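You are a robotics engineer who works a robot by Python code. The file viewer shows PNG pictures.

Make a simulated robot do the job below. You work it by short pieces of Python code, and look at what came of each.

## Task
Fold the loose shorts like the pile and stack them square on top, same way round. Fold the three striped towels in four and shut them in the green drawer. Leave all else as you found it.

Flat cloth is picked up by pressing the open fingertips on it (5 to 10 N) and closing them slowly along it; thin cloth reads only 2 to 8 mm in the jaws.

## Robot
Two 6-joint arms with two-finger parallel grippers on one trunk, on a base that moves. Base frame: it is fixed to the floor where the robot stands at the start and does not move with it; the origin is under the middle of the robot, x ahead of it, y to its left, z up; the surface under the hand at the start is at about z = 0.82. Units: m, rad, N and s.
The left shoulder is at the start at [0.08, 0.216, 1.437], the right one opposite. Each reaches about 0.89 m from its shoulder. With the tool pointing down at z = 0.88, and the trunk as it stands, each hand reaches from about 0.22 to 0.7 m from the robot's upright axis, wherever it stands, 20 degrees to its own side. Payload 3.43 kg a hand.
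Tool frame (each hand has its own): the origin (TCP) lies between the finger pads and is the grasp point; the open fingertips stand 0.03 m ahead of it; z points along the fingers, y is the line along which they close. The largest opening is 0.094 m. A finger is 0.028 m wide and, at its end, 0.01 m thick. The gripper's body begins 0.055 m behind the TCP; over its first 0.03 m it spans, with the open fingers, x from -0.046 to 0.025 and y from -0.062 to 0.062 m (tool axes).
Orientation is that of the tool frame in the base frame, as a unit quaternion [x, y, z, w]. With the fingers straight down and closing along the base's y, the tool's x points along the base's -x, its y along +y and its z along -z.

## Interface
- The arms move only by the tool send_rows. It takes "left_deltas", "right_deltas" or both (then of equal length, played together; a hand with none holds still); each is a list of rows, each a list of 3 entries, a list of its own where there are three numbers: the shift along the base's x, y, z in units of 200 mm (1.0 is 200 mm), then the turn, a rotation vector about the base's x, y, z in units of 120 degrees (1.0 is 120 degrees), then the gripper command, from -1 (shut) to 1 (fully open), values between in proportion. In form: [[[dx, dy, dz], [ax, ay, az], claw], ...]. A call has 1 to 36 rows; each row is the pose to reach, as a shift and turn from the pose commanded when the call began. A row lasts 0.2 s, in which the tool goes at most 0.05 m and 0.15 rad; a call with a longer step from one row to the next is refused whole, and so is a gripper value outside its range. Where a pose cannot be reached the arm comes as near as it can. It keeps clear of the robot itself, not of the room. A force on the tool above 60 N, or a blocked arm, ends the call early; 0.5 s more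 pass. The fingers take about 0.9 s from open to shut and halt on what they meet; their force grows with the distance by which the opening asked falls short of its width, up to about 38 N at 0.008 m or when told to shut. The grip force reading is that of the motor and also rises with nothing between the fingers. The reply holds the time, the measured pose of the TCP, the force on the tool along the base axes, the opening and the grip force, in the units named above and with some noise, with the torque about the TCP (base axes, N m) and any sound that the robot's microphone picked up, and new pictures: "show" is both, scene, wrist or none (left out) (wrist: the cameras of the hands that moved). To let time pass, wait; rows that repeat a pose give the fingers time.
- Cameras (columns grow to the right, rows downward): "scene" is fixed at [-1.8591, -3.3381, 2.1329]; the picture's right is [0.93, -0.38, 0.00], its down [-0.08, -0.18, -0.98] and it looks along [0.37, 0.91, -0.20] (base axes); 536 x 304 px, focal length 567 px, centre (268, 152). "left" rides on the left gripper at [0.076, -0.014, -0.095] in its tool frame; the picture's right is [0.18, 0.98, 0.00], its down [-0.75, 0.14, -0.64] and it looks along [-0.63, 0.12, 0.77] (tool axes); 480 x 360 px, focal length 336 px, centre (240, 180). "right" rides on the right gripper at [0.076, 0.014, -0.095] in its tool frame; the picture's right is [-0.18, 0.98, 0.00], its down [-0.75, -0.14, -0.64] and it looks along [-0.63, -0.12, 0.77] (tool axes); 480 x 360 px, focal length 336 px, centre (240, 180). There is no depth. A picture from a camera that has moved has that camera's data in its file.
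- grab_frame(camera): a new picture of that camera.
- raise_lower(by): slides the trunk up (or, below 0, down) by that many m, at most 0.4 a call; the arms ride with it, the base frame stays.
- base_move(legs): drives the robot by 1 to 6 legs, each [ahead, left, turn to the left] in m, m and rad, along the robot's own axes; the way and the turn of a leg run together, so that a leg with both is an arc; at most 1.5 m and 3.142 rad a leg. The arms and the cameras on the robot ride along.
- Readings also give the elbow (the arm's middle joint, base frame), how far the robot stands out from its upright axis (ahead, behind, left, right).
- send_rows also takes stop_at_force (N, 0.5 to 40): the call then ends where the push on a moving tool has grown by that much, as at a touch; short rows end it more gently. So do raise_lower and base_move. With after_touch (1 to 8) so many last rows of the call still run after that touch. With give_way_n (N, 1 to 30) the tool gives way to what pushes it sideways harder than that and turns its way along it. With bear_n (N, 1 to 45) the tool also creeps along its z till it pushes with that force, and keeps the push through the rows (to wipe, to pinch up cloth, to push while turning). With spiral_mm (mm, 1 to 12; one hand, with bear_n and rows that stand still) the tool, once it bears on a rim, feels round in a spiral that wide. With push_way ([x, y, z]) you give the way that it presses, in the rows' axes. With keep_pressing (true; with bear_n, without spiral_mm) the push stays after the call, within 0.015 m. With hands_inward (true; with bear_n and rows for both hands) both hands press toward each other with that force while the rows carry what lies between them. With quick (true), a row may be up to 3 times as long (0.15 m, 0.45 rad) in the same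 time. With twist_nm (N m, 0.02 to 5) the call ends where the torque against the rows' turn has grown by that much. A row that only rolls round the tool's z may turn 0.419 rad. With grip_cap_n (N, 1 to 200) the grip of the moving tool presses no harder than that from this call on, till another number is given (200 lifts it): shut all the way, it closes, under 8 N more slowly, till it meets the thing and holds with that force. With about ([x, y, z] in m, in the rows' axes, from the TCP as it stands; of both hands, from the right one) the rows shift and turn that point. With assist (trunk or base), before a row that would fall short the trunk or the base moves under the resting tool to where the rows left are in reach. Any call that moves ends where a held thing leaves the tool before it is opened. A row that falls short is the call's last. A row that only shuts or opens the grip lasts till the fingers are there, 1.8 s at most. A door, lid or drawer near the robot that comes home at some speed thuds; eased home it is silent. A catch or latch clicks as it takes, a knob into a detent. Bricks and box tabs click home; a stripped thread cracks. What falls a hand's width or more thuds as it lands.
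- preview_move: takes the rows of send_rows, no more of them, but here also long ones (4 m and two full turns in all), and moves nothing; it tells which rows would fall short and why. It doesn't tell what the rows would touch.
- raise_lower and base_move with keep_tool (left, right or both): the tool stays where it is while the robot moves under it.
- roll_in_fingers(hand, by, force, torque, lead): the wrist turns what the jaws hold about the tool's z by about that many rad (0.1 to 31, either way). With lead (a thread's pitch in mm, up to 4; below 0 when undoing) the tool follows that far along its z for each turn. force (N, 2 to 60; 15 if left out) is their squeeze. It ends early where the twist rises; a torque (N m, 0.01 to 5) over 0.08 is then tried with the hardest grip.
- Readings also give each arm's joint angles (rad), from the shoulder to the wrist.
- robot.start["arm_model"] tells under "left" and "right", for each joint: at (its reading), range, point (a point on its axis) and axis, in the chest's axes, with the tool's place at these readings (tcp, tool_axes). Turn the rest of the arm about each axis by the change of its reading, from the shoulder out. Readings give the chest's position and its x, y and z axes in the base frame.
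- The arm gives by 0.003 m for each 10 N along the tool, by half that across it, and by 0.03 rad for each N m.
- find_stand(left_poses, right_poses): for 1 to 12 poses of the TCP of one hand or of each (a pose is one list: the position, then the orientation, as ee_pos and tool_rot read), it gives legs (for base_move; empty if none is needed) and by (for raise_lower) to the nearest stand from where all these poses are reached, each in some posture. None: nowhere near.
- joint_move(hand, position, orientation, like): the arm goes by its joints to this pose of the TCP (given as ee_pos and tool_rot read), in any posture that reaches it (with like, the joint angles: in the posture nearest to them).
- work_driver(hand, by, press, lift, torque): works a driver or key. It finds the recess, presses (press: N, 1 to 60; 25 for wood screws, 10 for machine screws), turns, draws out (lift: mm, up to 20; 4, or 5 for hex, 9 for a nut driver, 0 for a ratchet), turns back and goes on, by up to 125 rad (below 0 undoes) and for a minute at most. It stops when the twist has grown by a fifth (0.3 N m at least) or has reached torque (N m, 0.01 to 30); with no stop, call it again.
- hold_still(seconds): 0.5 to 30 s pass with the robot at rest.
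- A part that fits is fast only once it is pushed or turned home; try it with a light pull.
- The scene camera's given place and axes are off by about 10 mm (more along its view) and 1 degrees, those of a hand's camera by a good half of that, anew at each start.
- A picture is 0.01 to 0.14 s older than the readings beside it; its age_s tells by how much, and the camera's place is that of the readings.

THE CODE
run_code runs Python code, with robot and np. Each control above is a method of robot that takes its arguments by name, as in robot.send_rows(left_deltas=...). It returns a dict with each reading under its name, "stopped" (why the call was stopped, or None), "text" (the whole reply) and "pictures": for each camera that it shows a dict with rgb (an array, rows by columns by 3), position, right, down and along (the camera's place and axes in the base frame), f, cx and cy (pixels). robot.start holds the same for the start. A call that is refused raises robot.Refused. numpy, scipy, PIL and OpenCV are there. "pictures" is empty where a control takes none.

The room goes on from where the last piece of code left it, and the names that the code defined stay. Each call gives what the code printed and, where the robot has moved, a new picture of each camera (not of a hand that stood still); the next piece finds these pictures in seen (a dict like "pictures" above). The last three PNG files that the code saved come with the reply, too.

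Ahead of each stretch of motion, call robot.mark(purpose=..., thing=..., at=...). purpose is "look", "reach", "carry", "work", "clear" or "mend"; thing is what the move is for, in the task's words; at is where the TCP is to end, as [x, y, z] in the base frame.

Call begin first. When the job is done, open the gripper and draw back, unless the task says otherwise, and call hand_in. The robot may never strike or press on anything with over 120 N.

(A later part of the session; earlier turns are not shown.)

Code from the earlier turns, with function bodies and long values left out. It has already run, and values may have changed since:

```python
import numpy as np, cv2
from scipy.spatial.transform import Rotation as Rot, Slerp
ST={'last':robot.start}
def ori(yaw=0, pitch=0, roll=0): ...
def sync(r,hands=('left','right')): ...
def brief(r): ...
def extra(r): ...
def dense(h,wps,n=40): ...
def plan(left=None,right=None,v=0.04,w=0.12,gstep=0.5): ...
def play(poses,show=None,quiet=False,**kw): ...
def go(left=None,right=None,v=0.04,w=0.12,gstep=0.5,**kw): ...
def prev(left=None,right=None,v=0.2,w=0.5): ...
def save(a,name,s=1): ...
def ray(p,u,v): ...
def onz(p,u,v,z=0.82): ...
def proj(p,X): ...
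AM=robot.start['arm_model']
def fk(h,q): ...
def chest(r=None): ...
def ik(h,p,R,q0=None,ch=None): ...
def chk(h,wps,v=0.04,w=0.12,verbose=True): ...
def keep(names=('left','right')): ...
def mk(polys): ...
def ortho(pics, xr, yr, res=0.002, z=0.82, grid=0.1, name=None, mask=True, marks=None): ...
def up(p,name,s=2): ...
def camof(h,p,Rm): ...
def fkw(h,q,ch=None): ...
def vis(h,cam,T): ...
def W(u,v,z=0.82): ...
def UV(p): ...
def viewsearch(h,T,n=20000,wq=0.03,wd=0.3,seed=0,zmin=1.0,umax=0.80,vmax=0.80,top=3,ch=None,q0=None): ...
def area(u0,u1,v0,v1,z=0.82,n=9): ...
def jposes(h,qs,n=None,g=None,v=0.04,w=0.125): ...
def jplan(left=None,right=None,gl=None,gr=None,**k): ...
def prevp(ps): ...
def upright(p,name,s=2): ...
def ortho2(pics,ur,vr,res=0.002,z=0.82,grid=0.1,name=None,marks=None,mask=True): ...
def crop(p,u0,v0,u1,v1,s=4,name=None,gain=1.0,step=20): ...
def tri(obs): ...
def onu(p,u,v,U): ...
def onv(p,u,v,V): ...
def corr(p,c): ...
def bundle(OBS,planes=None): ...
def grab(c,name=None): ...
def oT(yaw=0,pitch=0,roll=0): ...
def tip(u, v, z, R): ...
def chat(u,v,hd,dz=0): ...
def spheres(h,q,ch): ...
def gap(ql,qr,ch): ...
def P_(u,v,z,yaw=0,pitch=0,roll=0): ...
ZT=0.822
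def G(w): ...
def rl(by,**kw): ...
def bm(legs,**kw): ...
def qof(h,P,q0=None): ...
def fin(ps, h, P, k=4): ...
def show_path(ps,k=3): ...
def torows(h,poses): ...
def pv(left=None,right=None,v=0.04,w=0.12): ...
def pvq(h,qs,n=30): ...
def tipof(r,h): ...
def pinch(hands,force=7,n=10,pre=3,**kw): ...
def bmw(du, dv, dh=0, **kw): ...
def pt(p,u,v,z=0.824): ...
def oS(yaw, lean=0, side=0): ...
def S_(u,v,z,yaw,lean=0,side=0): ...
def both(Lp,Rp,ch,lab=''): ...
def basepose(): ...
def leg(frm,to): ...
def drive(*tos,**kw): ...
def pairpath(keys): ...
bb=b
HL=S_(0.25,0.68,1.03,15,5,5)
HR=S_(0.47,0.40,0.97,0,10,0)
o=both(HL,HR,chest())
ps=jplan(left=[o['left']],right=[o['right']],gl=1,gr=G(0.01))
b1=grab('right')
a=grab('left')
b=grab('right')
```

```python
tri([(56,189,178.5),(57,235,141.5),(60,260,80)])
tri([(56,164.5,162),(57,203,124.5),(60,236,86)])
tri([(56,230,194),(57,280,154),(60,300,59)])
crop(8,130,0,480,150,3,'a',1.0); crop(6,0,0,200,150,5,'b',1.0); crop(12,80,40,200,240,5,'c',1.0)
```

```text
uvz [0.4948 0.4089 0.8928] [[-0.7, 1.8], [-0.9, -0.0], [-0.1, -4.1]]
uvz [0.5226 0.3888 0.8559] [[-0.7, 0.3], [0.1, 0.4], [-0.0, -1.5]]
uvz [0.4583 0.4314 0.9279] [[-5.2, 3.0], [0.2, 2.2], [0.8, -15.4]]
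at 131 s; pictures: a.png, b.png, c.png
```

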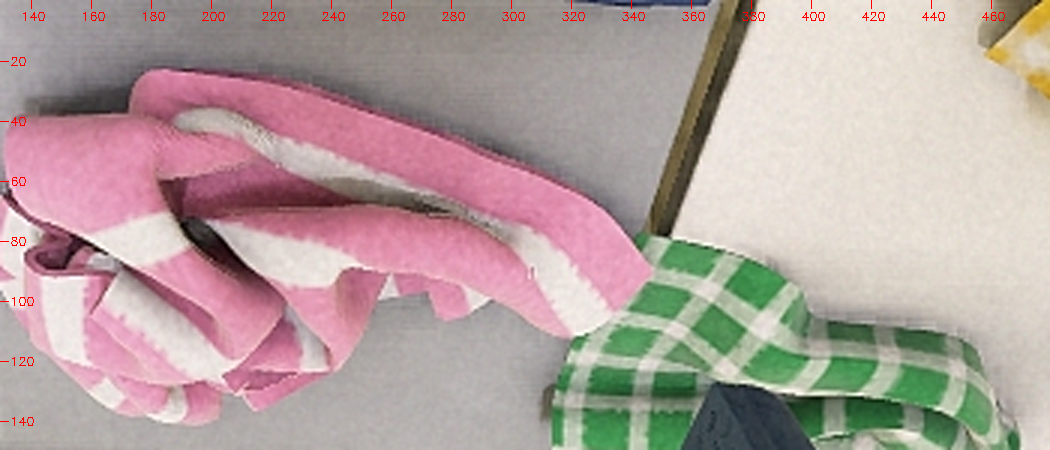

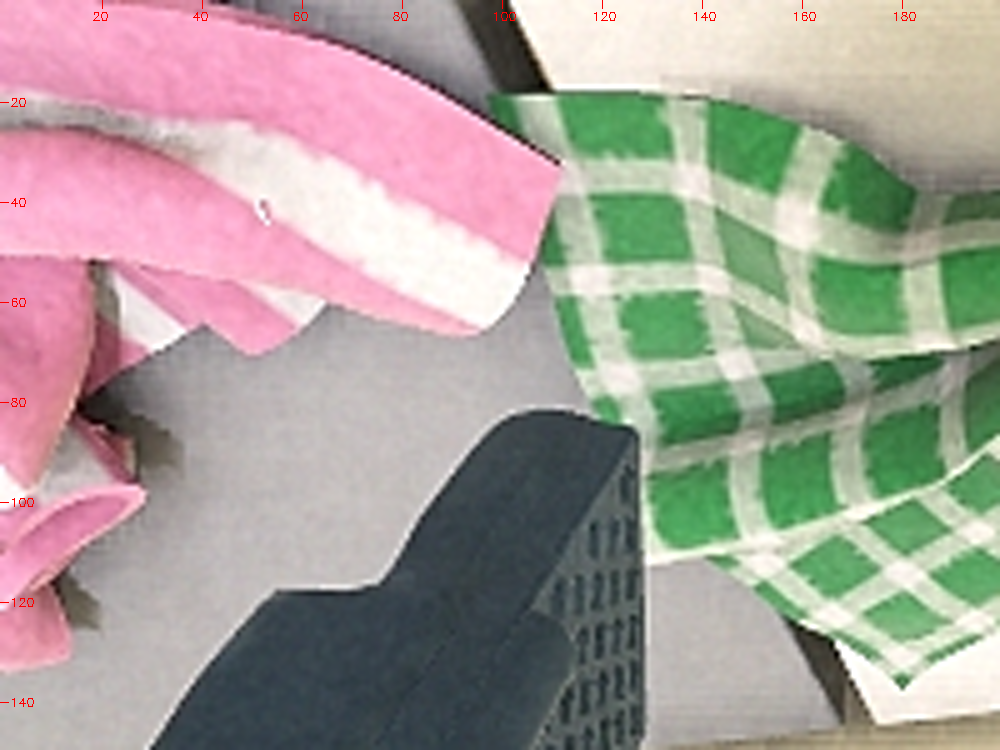

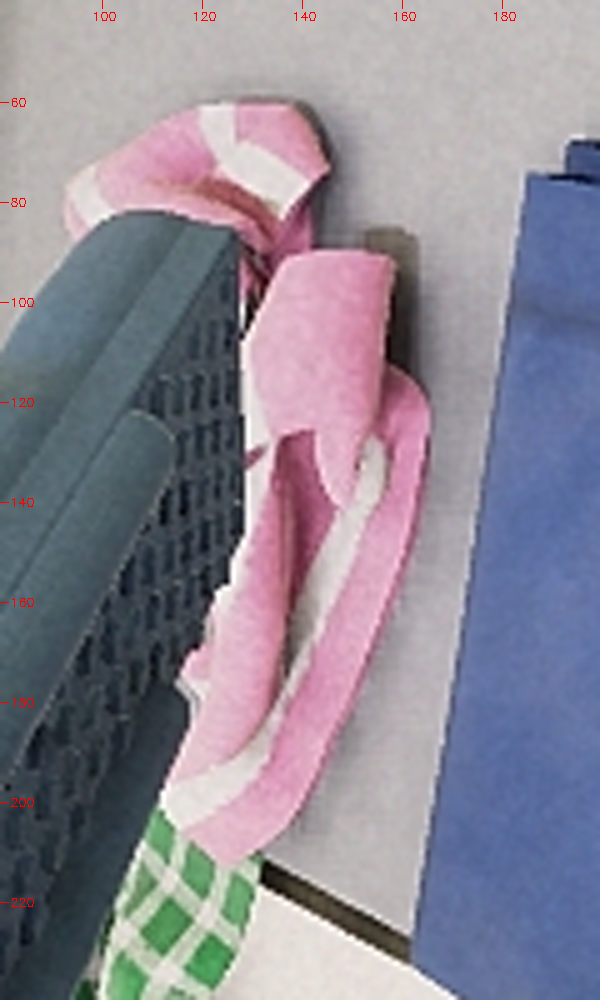

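```python
tri([(8,347,91),(6,111.5,33),(12,125,212)]); tri([(8,343,78),(6,97,18.5)]); tri([(8,321,111),(6,94,66.5),(12,112,199)])
robot.mark(purpose='work',thing='the folded shorts (smooth the waistband tip)',at=S_(0.493,0.40,0.862,0)[0].tolist())
wp=[S_(0.49,0.452,0.885,0,3),S_(0.49,0.445,0.870,0,0),S_(0.49,0.402,0.870,0,0)]
r=go(right=wp,v=[0.03,0.015,0.01],quiet=True)
r=go(right=[S_(0.49,0.400,0.85,0,0)],v=0.003,stop_at_force=5); print(tipof(r,'right'))
r=go(right=[S_(0.49,0.398,0.885,0,0),S_(0.45,0.36,0.97,0,8)],v=[0.015,0.035],quiet=True)
b=grab('right'); save(b['rgb'],'b',2)
ortho2([8,6,12,59],(0.15,0.6),(0.55,0.95),res=0.0005,z=0.835,grid=0.05,name='c');
```

```text
uvz [0.2302 0.6966 0.8262] [[0.7, -1.2], [-0.1, 1.7], [0.1, -0.0]]
uvz [0.2391 0.6813 0.8211] [[0.6, -1.2], [-0.0, 1.6]]
uvz [0.2564 0.7151 0.8475] [[1.5, -0.0], [-0.6, -0.9], [-0.5, -0.9]]
t 133.3 stopped None
  left [0.1363, 0.707, 1.06] [-0.212, 0.975, 0.043, 0.044] F [-2.3, -0.4, 2.1] w 0.0935 gf 0.1
  right [0.403, 0.4975, 0.9462] [-0.08, 0.995, 0.002, 0.051] F [0.5, -1.7, -0.7] w 0.0101 gf 0.0
  > right hand out of reach, approached as far as the arm can: row 3 (row 3: the arm is stretched; short by 0.004 m and 0.0 rad)
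  > right joints allow a turn about the tool's z of: [1.92, -3.84]
[0.4794 0.4277 0.9164]
at 135 s; pictures: scene, right, b.png, c.png
```

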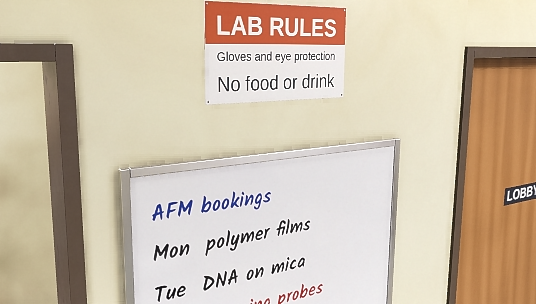

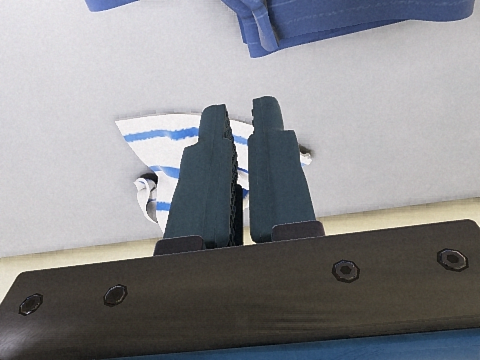

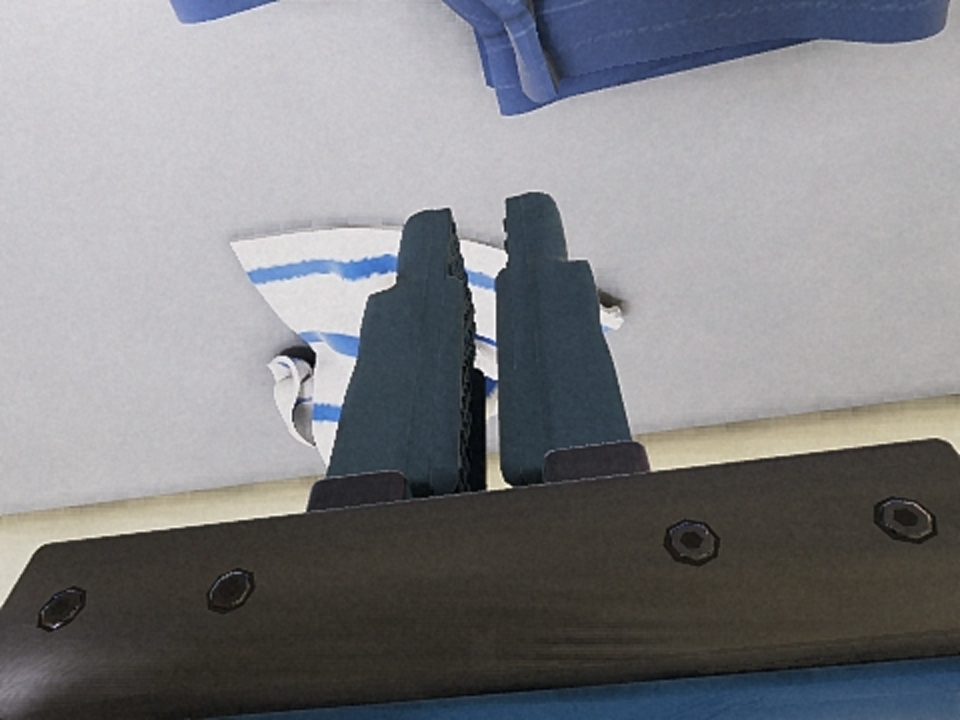

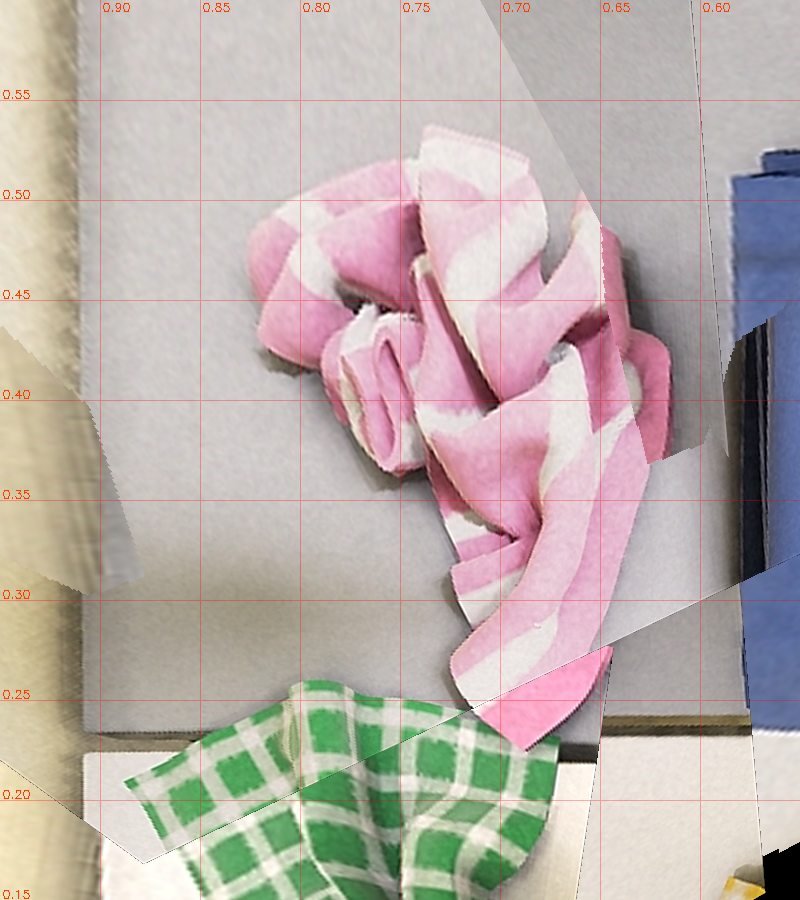

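```python
_play=play
def okp(ps):
    n=len(next(iter(ps.values()))); idx=np.unique(np.linspace(0,n-1,min(n,36)).round().astype(int))
    t=robot.preview_move(**{h+'_deltas':torows(h,[p[i] for i in idx]) for h,p in ps.items()})['text']
    return 'every row is in reach' in t,t
def play(poses,check=True,**kw):
    if check and 'bear_n' not in kw and 'assist' not in kw:
        ok,t=okp(poses)
        if not ok: raise RuntimeError('NOT PLAYED: '+t)
    r=_play(poses,**kw)
    if 'out of reach' in r['text']:
        sync(r,poses.keys()); extra(r); raise RuntimeError('fell short')
    return r
robot.mark(purpose='reach',thing='the folded shorts (waistband tip)',at=S_(0.49,0.445,0.870,0)[0].tolist())
r=rl(-0.06)
wp=[S_(0.485,0.452,0.905,0,3),S_(0.49,0.448,0.870,0,0),S_(0.49,0.402,0.870,0,0)]
wp=[S_(0.445,0.41,0.915,0,6)]+wp
both(None,wp[2],chest())
robot.mark(purpose='work',thing='the folded shorts (smooth the waistband tip)',at=S_(0.493,0.40,0.862,0)[0].tolist())
r=go(right=wp,v=[0.03,0.03,0.015,0.01],quiet=True)
r=go(right=[S_(0.49,0.400,0.85,0,0)],v=0.003,stop_at_force=5); print(tipof(r,'right'))
LH=S_(0.262,0.675,0.90,-49)
both(LH,None,chest())
robot.mark(purpose='reach',thing='the pink striped towel (corner)',at=LH[0].tolist())
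r=go(right=[S_(0.49,0.398,0.885,0,0),S_(0.42,0.36,0.97,0,5)],left=[(None,),LH+(G(0.04),)],v=[0.015,0.035],quiet=True)
a=grab('left');b=grab('right'); save(b['rgb'],'b',2); save(a['rgb'],'a',2)
```

```text
t 136.3 stopped None
  left [0.1367, 0.7068, 1.001] [-0.212, 0.975, 0.043, 0.044] F [-1.1, 1.1, 2.2] w 0.0935 gf 0.1
  right [0.3659, 0.451, 1.0066] [-0.08, 0.99, 0.008, 0.119] F [1.0, -1.5, 0.3] w 0.0101 gf 0.1
 | r e0.022 m0.18 [-0.25  0.96  0.22  0.   -1.14  0.9 ]
Traceback (most recent call last):
  File "code61", line 21, in <module>
    r=go(right=wp,v=[0.03,0.03,0.015,0.01],quiet=True)
  File "code2", line 71, in go
    return play(plan(left,right,v,w,gstep),**kw)
  File "code61", line 10, in play
    if not ok: raise RuntimeError('NOT PLAYED: '+t)
               ^^^^^^^^^^^^^^^^^^^^^^^^^^^^^^^^^^^^
RuntimeError: NOT PLAYED: right hand would fall short: row 6, 7, 8, 9, 10, 11 (row 6: the arm is stretched; short by 0.013 m and 0.017 rad; another posture of the arm reaches the last pose; with assist the robot looks for a place from which the rows are in reach)
at 136 s; pictures: scene, right, left
```

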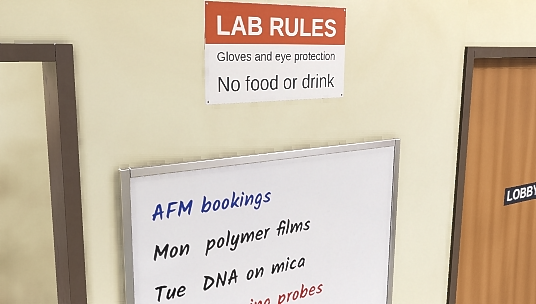

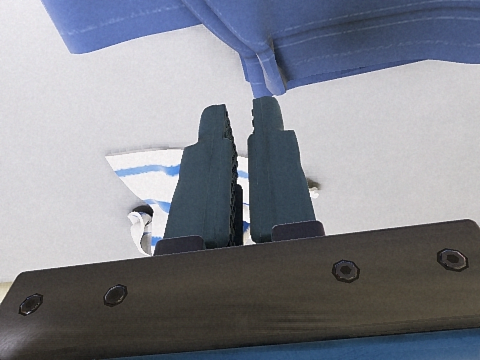

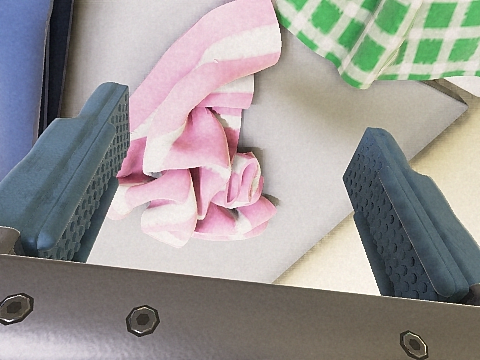

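```python
grab('left'); grab('right')
wp=[S_(0.478,0.445,0.915,0,12,8),S_(0.492,0.448,0.873,0,12,8),S_(0.492,0.402,0.873,0,12,5)]
both(None,wp[1],chest())
robot.mark(purpose='work',thing='the folded shorts (smooth the waistband tip)',at=S_(0.493,0.40,0.862,0)[0].tolist())
r=go(right=wp,v=[0.03,0.015,0.01],quiet=True)
r=go(right=[S_(0.492,0.400,0.853,0,12,5)],v=0.003,stop_at_force=5); print(tipof(r,'right'))
LH=S_(0.262,0.675,0.90,-49)
both(LH,None,chest())
robot.mark(purpose='reach',thing='the pink striped towel (corner)',at=LH[0].tolist())
r=go(right=[S_(0.492,0.398,0.885,0,12,5),S_(0.42,0.36,0.97,0,5)],left=[(None,),LH+(G(0.04),)],v=[0.015,0.035],quiet=True)
a=grab('left');b=grab('right'); save(b['rgb'],'b',2); save(a['rgb'],'a',2)
```

```text
| r e0.000 m0.66 [-0.28  0.7   0.69 -0.09 -1.16  0.94]
t 141.0 stopped stopped in row 6 (right hand): the force on the tool changed by as much as was asked; the commanded pose now lies on the row's line, as far along as the tool got
  left [0.1366, 0.707, 1.0001] [-0.212, 0.975, 0.043, 0.044] F [-1.6, 1.5, 2.8] w 0.0935 gf 0.1
  right [0.4172, 0.4697, 0.8915] [-0.081, 0.99, 0.051, 0.102] F [-0.8, -0.5, 1.8] w 0.0101 gf 0.1
  > right joints allow a turn about the tool's z of: [2.094, -3.84]
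  > stopped in row 6 (right hand): the force on the tool changed by as much as was asked; the commanded pose now lies on the row's line, as far along as the tool got
[0.4923 0.4007 0.8623]
 | l e0.000 m0.44 [ 0.07  0.63  0.94 -0.   -1.57 -1.58]
at 145 s; pictures: scene, right, left, b.png, a.png
```

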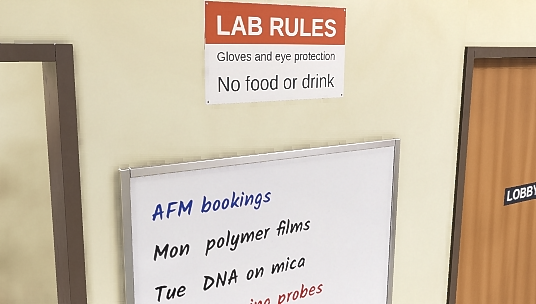

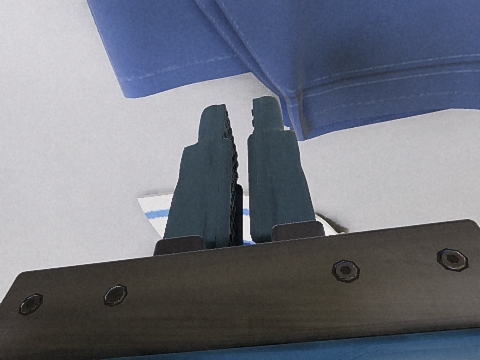

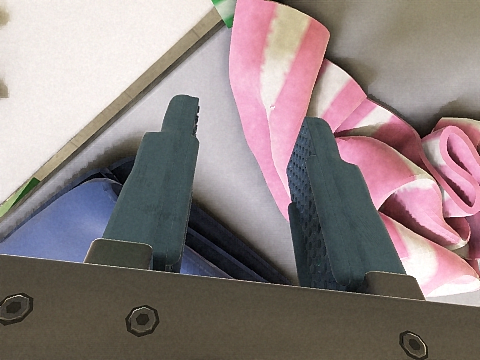

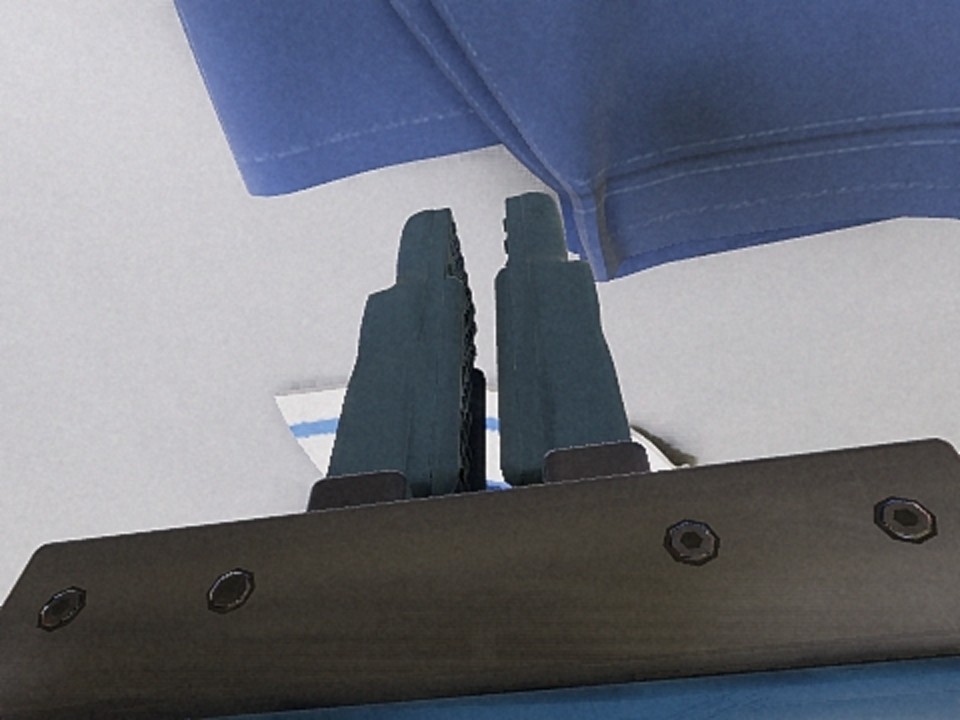

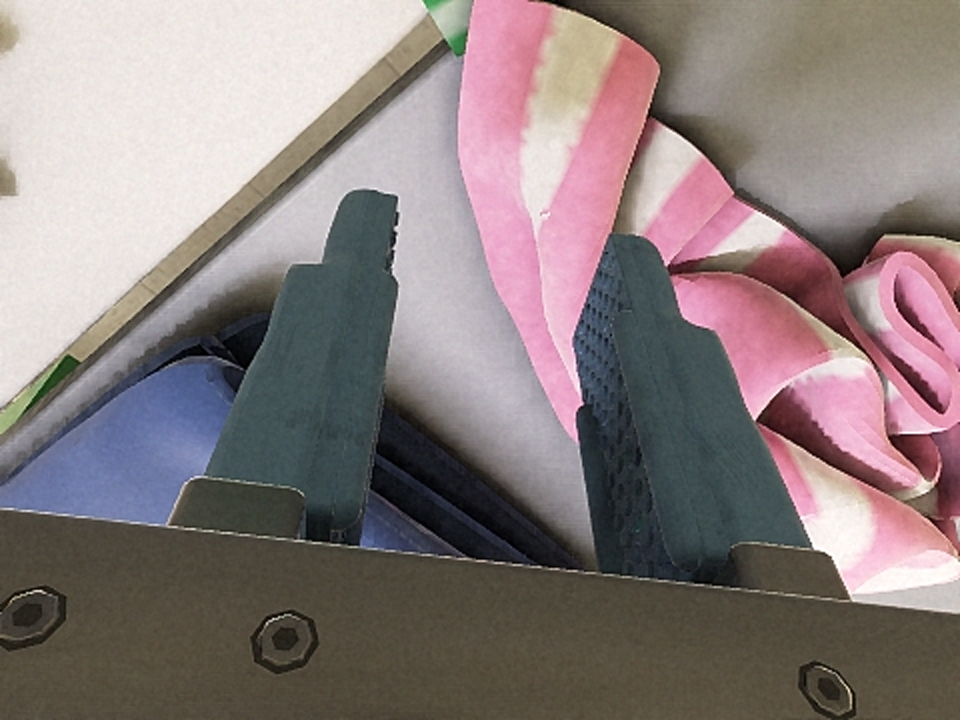

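```python
for uv in[(237,0),(232,30),(229,75),(240,120),(262,170),(231,27)]: print(uv,pt(a,*uv,0.826))
ortho2([a],(0.2,0.36),(0.6,0.76),res=0.00025,z=0.828,grid=0.02,name='a',mask=False);
ortho2([a['i']-2],(0.2,0.36),(0.6,0.76),res=0.00025,z=0.828,grid=0.02,name='b',mask=False);
```

```text
(237, 0) [0.231 0.695]
(232, 30) [0.241 0.683]
(229, 75) [0.259 0.666]
(240, 120) [0.287 0.652]
(262, 170) [0.329 0.639]
(231, 27) [0.24  0.684]
at 145 s; pictures: a.png, b.png
```

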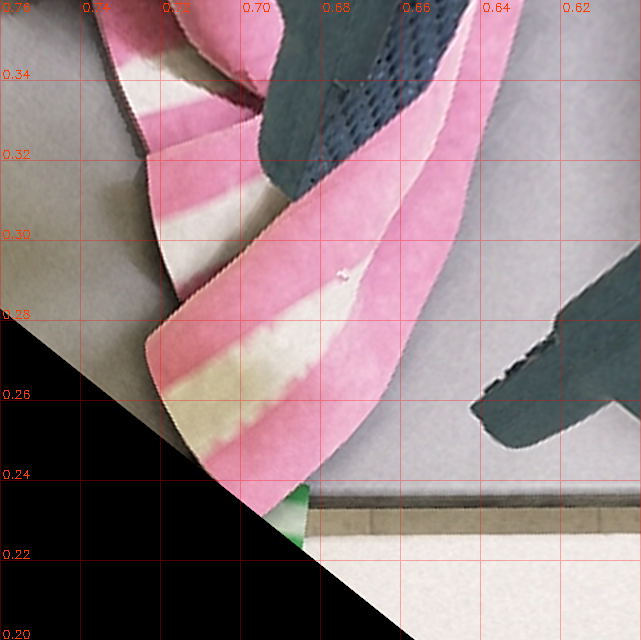

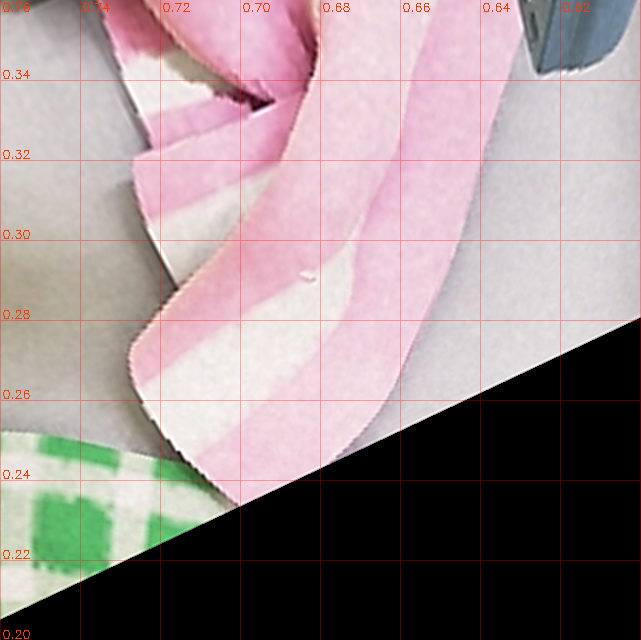

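```python
robot.mark(purpose='reach',thing='the pink striped towel (corner)',at=S_(0.2625,0.679,ZT+0.002,-47)[0].tolist())
r=go(left=[S_(0.2625,0.679,0.86,-47)+(G(0.036),),S_(0.2625,0.679,ZT+0.006,-47)],v=[0.025,0.012],quiet=True)
a=grab('left'); save(a['rgb'],'a',2)
robot.mark(purpose='work',thing='the pink striped towel (pinch the corner)',at=S_(0.2625,0.679,ZT+0.002,-47)[0].tolist())
r=pinch(['left'],force=7,pre=4,n=7)
a=grab('left'); save(a['rgb'],'b',2)
```

```text
t 154.1 stopped None
  left [0.1525, 0.7132, 0.8561] [0.325, 0.946, 0.0, 0.003] F [-0.2, 0.7, 7.3] w 0.0069 gf 10.2
  right [0.3551, 0.4205, 0.9996] [-0.079, 0.996, 0.005, 0.046] F [0.7, -2.1, 0.2] w 0.0101 gf 0.0
  > left joints allow a turn about the tool's z of: [1.396, -4.538]
left [0.2631 0.6802 0.8261]
at 154 s; pictures: scene, left, a.png, b.png
```

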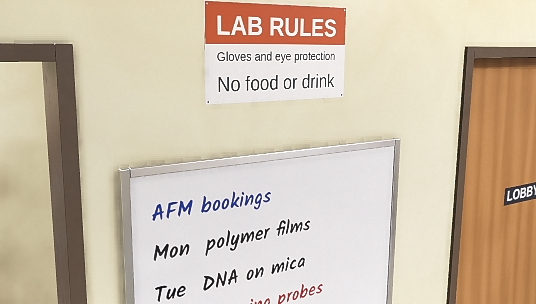

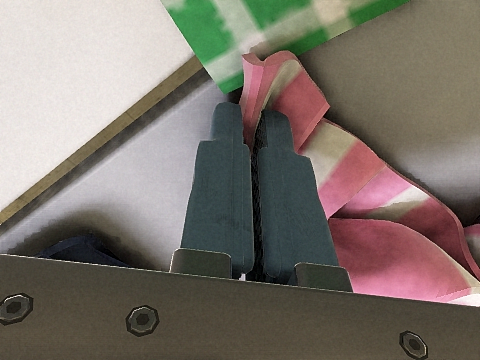

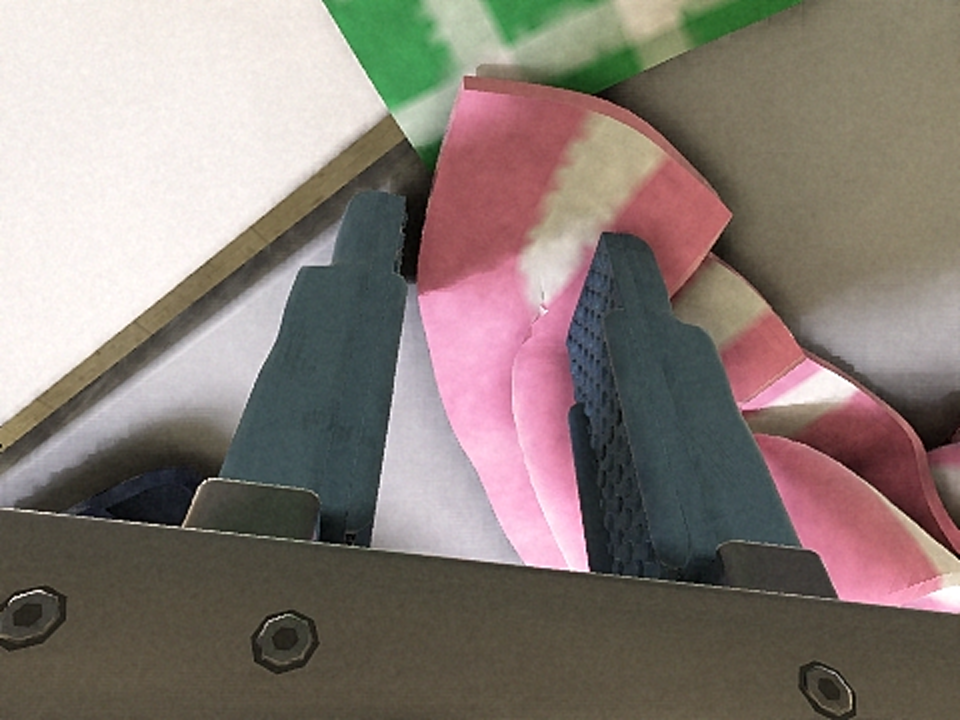

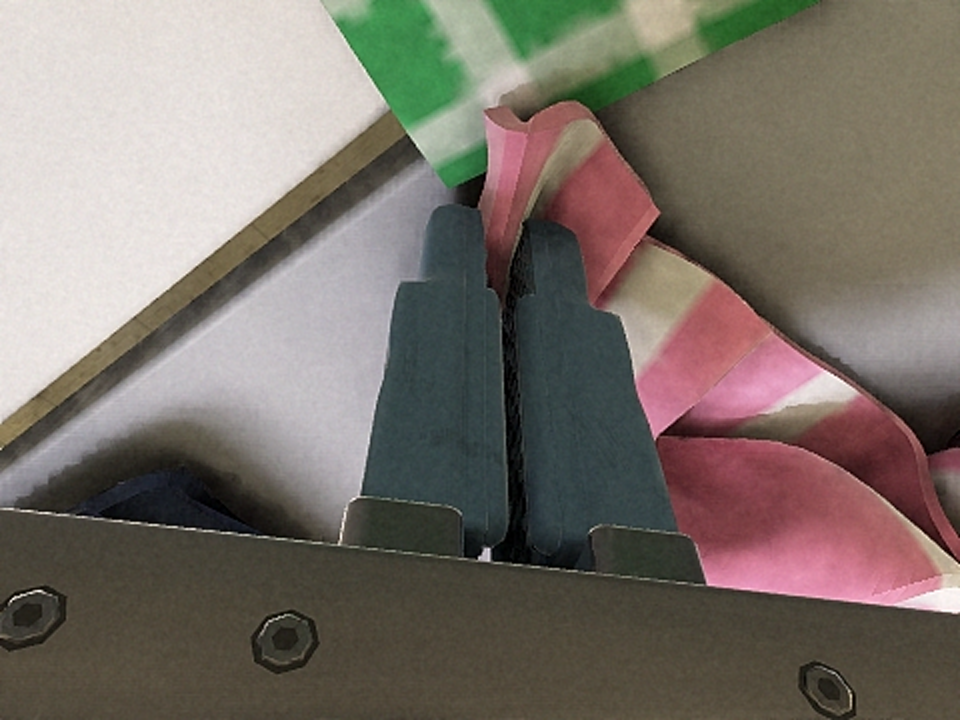

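```python
def H_(u,v,z,hd,lean,cam):
    # closing line in the vertical plane of heading hd; cam=+1 camera on the left, -1 on the right
    R=Rot.from_euler('z',hd,degrees=True)*oS(-90*cam,lean); return (tip(u,v,z,R),R)
c=chest(); ctop=(c[0]+[0,0,0.06],c[1])
LW=[H_(0.275,0.685,0.88,43,0,1),H_(0.34,0.70,1.02,43,10,1),H_(0.39,0.71,1.22,43,45,1),H_(0.38,0.70,1.40,43,72,1),H_(0.36,0.68,1.50,43,85,1)]
for l_ in LW: both(l_,None,c)
T=np.array([W(0.37+du,0.69+dv,z) for du in(-0.1,0,0.1) for dv in(-0.05,0.05) for z in np.linspace(0.9,1.5,7)])
def viewsearch2(h,T,n=12000,wq=0.03,zmin=0.98,dist=0.5,wd=0.5,top=4,ch=None,ok=None,seed=0,q0=None):
    rng=np.random.default_rng(seed); q0=np.array(ST['last'][h+'_joint angles'] if q0 is None else q0)
    lo=np.array([r_[0] for r_ in AM[h]['range']])+0.08; hi=np.array([r_[1] for r_ in AM[h]['range']])-0.08; lo[2]=hi[2]=0; lo[0]=-0.9; lo[4]=-1.6;hi[4]=1.6; hi[5]=-0.25; lo[3]=0.35
    def score(q):
        p,Rm,pts=fkw(h,q,ch); uv=UV(p)
        if p[2]<zmin or pts[4][2]<zmin or uv[0]>0.8 or uv[1]>0.8 or (ok and not ok(np.r_[uv,p[2]])): return -9
        cam=camof(h,p,Rm); v_=vis(h,cam,T); di=np.linalg.norm(T.mean(0)-cam['position'])
        return v_.mean()-wq*np.abs(q-q0).sum()-wd*abs(di-dist)
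    Q=np.r_[rng.uniform(lo,hi,(n//4,7)),np.clip(q0+rng.normal(0,0.5,(n//8,7)),lo,hi)]; S=np.array([score(q) for q in Q]); res=[]
    for i in np.argsort(-S)[:10]:
        q,s=Q[i],S[i]
        for k in range(n//20):
            q2=np.clip(q+rng.normal(0,0.15*(1-k/(n//20))+0.01,7),lo,hi); s2=score(q2)
            if s2>s: q,s=q2,s2
        res.append((s,q))
    res.sort(key=lambda a:-a[0])
    for s,q in res[:top]:
        p,Rm,_=fkw(h,q,ch); cam=camof(h,p,Rm)
        print('%.2f cover %.2f'%(s,vis(h,cam,T).mean()),'q',np.round(q,2).tolist(),'tcp',np.round(np.r_[UV(p),p[2]],2),'cam',np.round(np.r_[UV(cam['position']),cam['position'][2]],2),'along',np.round(np.r_[UV(cam['along']),cam['along'][2]],2))
    return [q for s,q in res]
print(ST['last']['right_joint angles'])
qsR=viewsearch2('right',T,dist=0.6)
```

```text
| l e0.000 m0.59 [ 0.07  0.73  0.69  0.   -1.42 -1.54]
 | l e0.000 m0.37 [ 0.02  0.77  1.05 -0.01 -1.64 -1.49]
 | l e0.000 m0.45 [-0.05  0.7   1.63 -0.1  -1.56 -1.46]
 | l e0.000 m0.57 [-0.07  0.74  1.94 -0.17 -1.43 -1.49]
 | l e0.000 m0.51 [-0.09  0.81  2.06 -0.19 -1.4  -1.52]
[-0.284, 0.429, 0.0, 1.485, -0.077, -1.857, 0.908]
0.89 cover 1.00 q [-0.89, 1.72, 0.0, 0.92, -0.36, -1.93, 1.87] tcp [0.19 0.62 1.65] cam [0.1  0.61 1.73] along [ 0.75  0.04 -0.66]
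0.88 cover 0.98 q [-0.7, 1.48, 0.0, 1.47, -0.09, -1.91, 2.62] tcp [0.26 0.58 1.65] cam [0.22 0.54 1.76] along [ 0.32  0.27 -0.91]
0.84 cover 0.95 q [0.43, 0.32, 0.0, 2.48, 1.53, -1.79, 1.06] tcp [0.34 0.22 1.35] cam [0.28 0.11 1.38] along [ 0.43  0.88 -0.19]
0.83 cover 0.98 q [-0.9, 1.58, 0.0, 1.04, -0.52, -1.89, 2.14] tcp [0.21 0.63 1.6 ] cam [0.13 0.64 1.69] along [ 0.7  -0.1  -0.71]
at 154 s; pictures: none, as the robot has not moved
```

```python
T=np.array([W(0.39+du,0.70+dv,z) for du in(-0.1,0,0.1) for dv in(-0.05,0.05) for z in np.linspace(0.83,1.25,7)])
qsR=viewsearch2('right',T,dist=0.6,wq=0.08,top=6,ok=lambda p:p[1]<0.4)
```

```text
0.79 cover 0.98 q [-0.33, 0.39, 0.0, 2.47, 0.59, -1.86, 1.26] tcp [0.26 0.38 1.32] cam [0.18 0.3  1.37] along [ 0.6   0.69 -0.42]
0.78 cover 0.95 q [-0.86, 0.29, 0.0, 2.48, -0.06, -1.93, 1.1] tcp [0.14 0.4  1.25] cam [0.06 0.32 1.3 ] along [ 0.7   0.62 -0.36]
0.77 cover 0.98 q [-0.07, 0.43, 0.0, 2.34, 0.93, -1.91, 1.09] tcp [0.31 0.35 1.31] cam [0.26 0.26 1.36] along [ 0.48  0.77 -0.42]
0.77 cover 0.98 q [0.14, 0.39, 0.0, 2.26, 1.18, -1.91, 0.91] tcp [0.35 0.3  1.29] cam [0.31 0.2  1.34] along [ 0.39  0.84 -0.37]
0.75 cover 0.95 q [-0.26, 0.19, 0.0, 2.49, 0.7, -1.72, 0.93] tcp [0.25 0.36 1.27] cam [0.19 0.26 1.3 ] along [ 0.53  0.8  -0.29]
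0.72 cover 0.90 q [-0.88, 0.23, 0.0, 2.48, -0.1, -1.93, 0.77] tcp [0.14 0.39 1.23] cam [0.06 0.3  1.26] along [ 0.64  0.72 -0.26]
at 154 s; pictures: none, as the robot has not moved
```

```python
ps=plan(left=LW[:4],v=[0.015,0.025,0.03,0.03],w=0.1); n=len(ps['left'])
ps['right']=jposes('right',[[0.14,0.30,0,2.26,1.1,-1.85,0.85]],n,g=1.0); show_path(ps,4)
robot.mark(purpose='carry',thing='the pink striped towel',at=LW[3][0].tolist())
r=play(ps)
a=grab('left');b=grab('right'); upright(b,'b',2); upright(a,'a',1.5)
```

```text
left 24 [[0.27, 0.68, 0.84], [0.28, 0.69, 0.9], [0.32, 0.7, 0.98], [0.35, 0.7, 1.08], [0.38, 0.71, 1.19], [0.39, 0.71, 1.31]]
right 24 [[0.42, 0.36, 0.98], [0.42, 0.37, 1.01], [0.42, 0.38, 1.05], [0.41, 0.38, 1.1], [0.4, 0.37, 1.15], [0.37, 0.35, 1.21]]
t 159.5 stopped None
  left [0.2466, 0.7279, 1.4076] [0.262, 0.766, 0.556, 0.187] F [-2.7, -0.2, 2.9] w 0.0057 gf 5.6
  right [0.3066, 0.3571, 1.2583] [-0.234, 0.823, 0.512, -0.077] F [-0.7, -1.0, 1.2] w 0.0941 gf 0.1
  > left joints allow a turn about the tool's z of: [1.396, -4.363]
  > right joints allow a turn about the tool's z of: [2.094, -3.84]
at 161 s; pictures: scene, right, left, b.png, a.png
```

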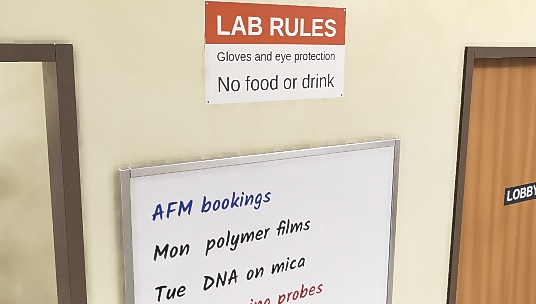

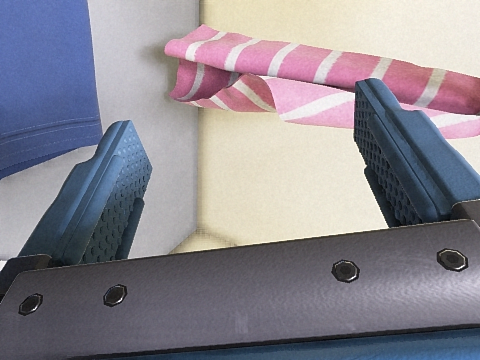

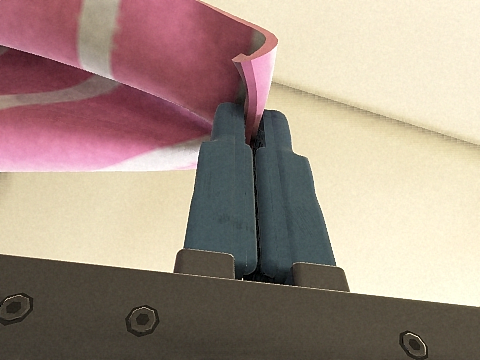

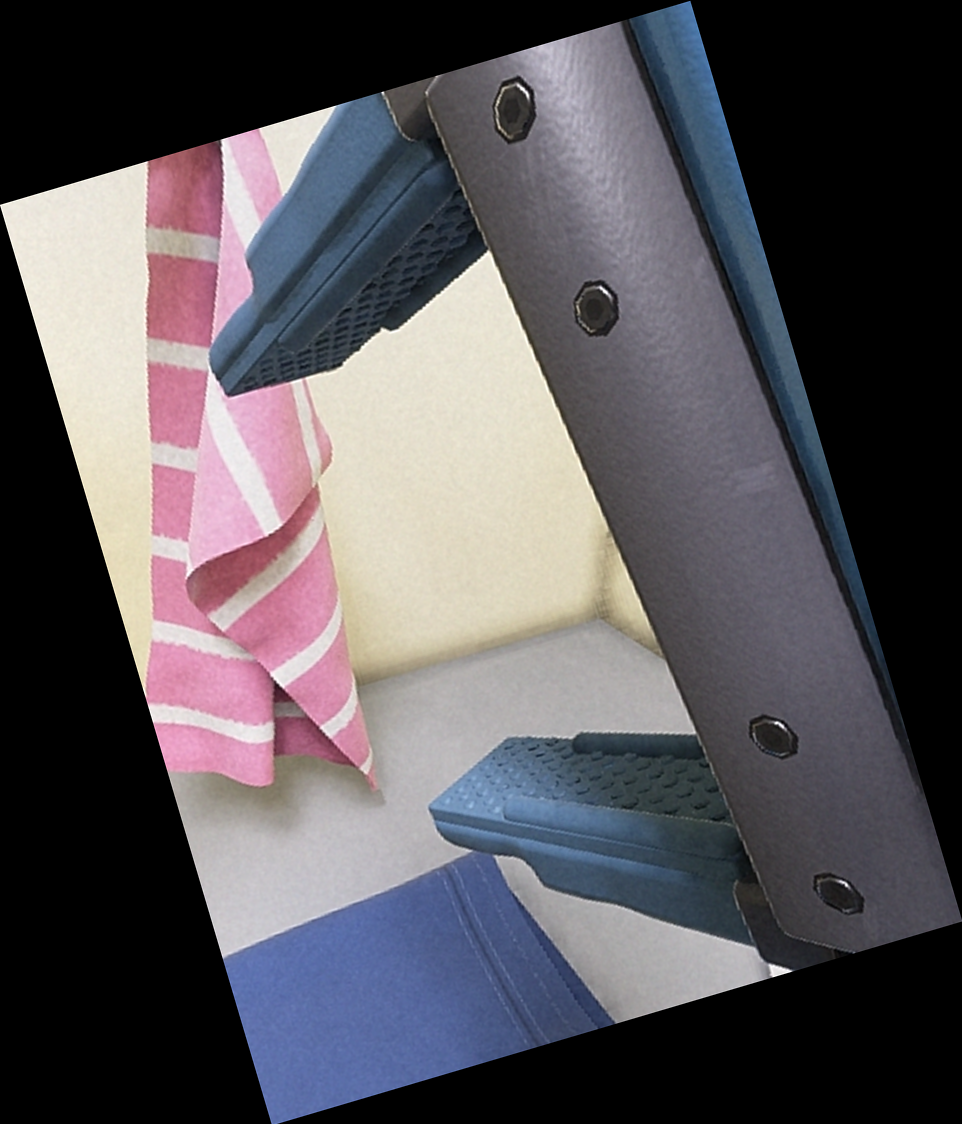

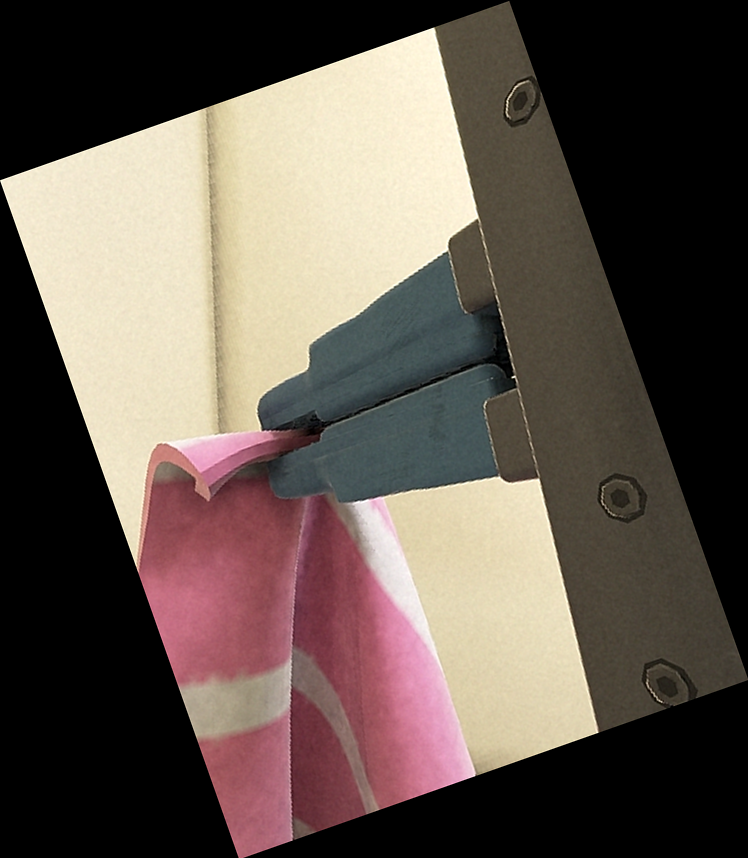

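```python
crop(b,230,50,400,160,6,'c',1.0,10)
LW2=[H_(0.36,0.66,1.47,40,80,1),H_(0.32,0.56,1.49,37,85,1)]
for l_ in LW2: both(l_,None,chest())
robot.mark(purpose='carry',thing='the pink striped towel',at=W(0.6,-0.1,1.54).tolist())
r=rl(0.06)
LW2=[(p+[0,0,0.05],R) for p,R in LW2]
r=go(left=LW2,v=0.025,w=0.08)
b1=grab('right')
r=drive((-0.03,-0.24,0))
print(tipof(r,'left'),tipof(r,'right'))
a=grab('left');b=grab('right'); upright(b,'b',2); upright(b1,'a',2)
```

```text
| l e0.000 m0.46 [-0.1   0.78  2.1  -0.15 -1.49 -1.53]
 | l e0.000 m0.17 [-0.27  0.71  2.4  -0.27 -1.62 -1.56]
t 163.4 stopped None
  left [0.2465, 0.7282, 1.467] [0.262, 0.766, 0.556, 0.188] F [-3.7, 1.4, 3.6] w 0.0057 gf 5.2
  right [0.3062, 0.3568, 1.3181] [-0.234, 0.823, 0.512, -0.077] F [-1.6, -1.5, -0.4] w 0.0941 gf 0.0
t 166.3 stopped None
  left [0.2068, 0.5815, 1.543] [0.276, 0.682, 0.628, 0.253] F [-2.8, -0.2, 0.6] w 0.0057 gf 5.3
  right [0.3063, 0.3566, 1.3186] [-0.234, 0.823, 0.512, -0.077] F [-1.2, -0.3, -0.2] w 0.0941 gf 0.0
  > left joints allow a turn about the tool's z of: [1.396, -4.538]
t 170.5 stopped None
  left [0.5647, -0.0198, 1.5435] [0.479, 0.561, 0.515, 0.438] F [-1.5, 2.2, 2.9] w 0.0057 gf 5.6
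  right [0.5093, -0.2586, 1.3185] [0.037, 0.855, 0.508, 0.092] F [-0.9, -0.4, -0.6] w 0.0941 gf 0.0
base [0.0091, -0.2416, 0.161] chest [0.0091, -0.2435, 1.5053]
base uvh [-0.029 -0.242  0.252]
[ 0.5844 -0.1084  1.5409] [ 0.4721 -0.3109  1.3045]
at 172 s; pictures: scene, right, left, c.png, b.png, a.png
```

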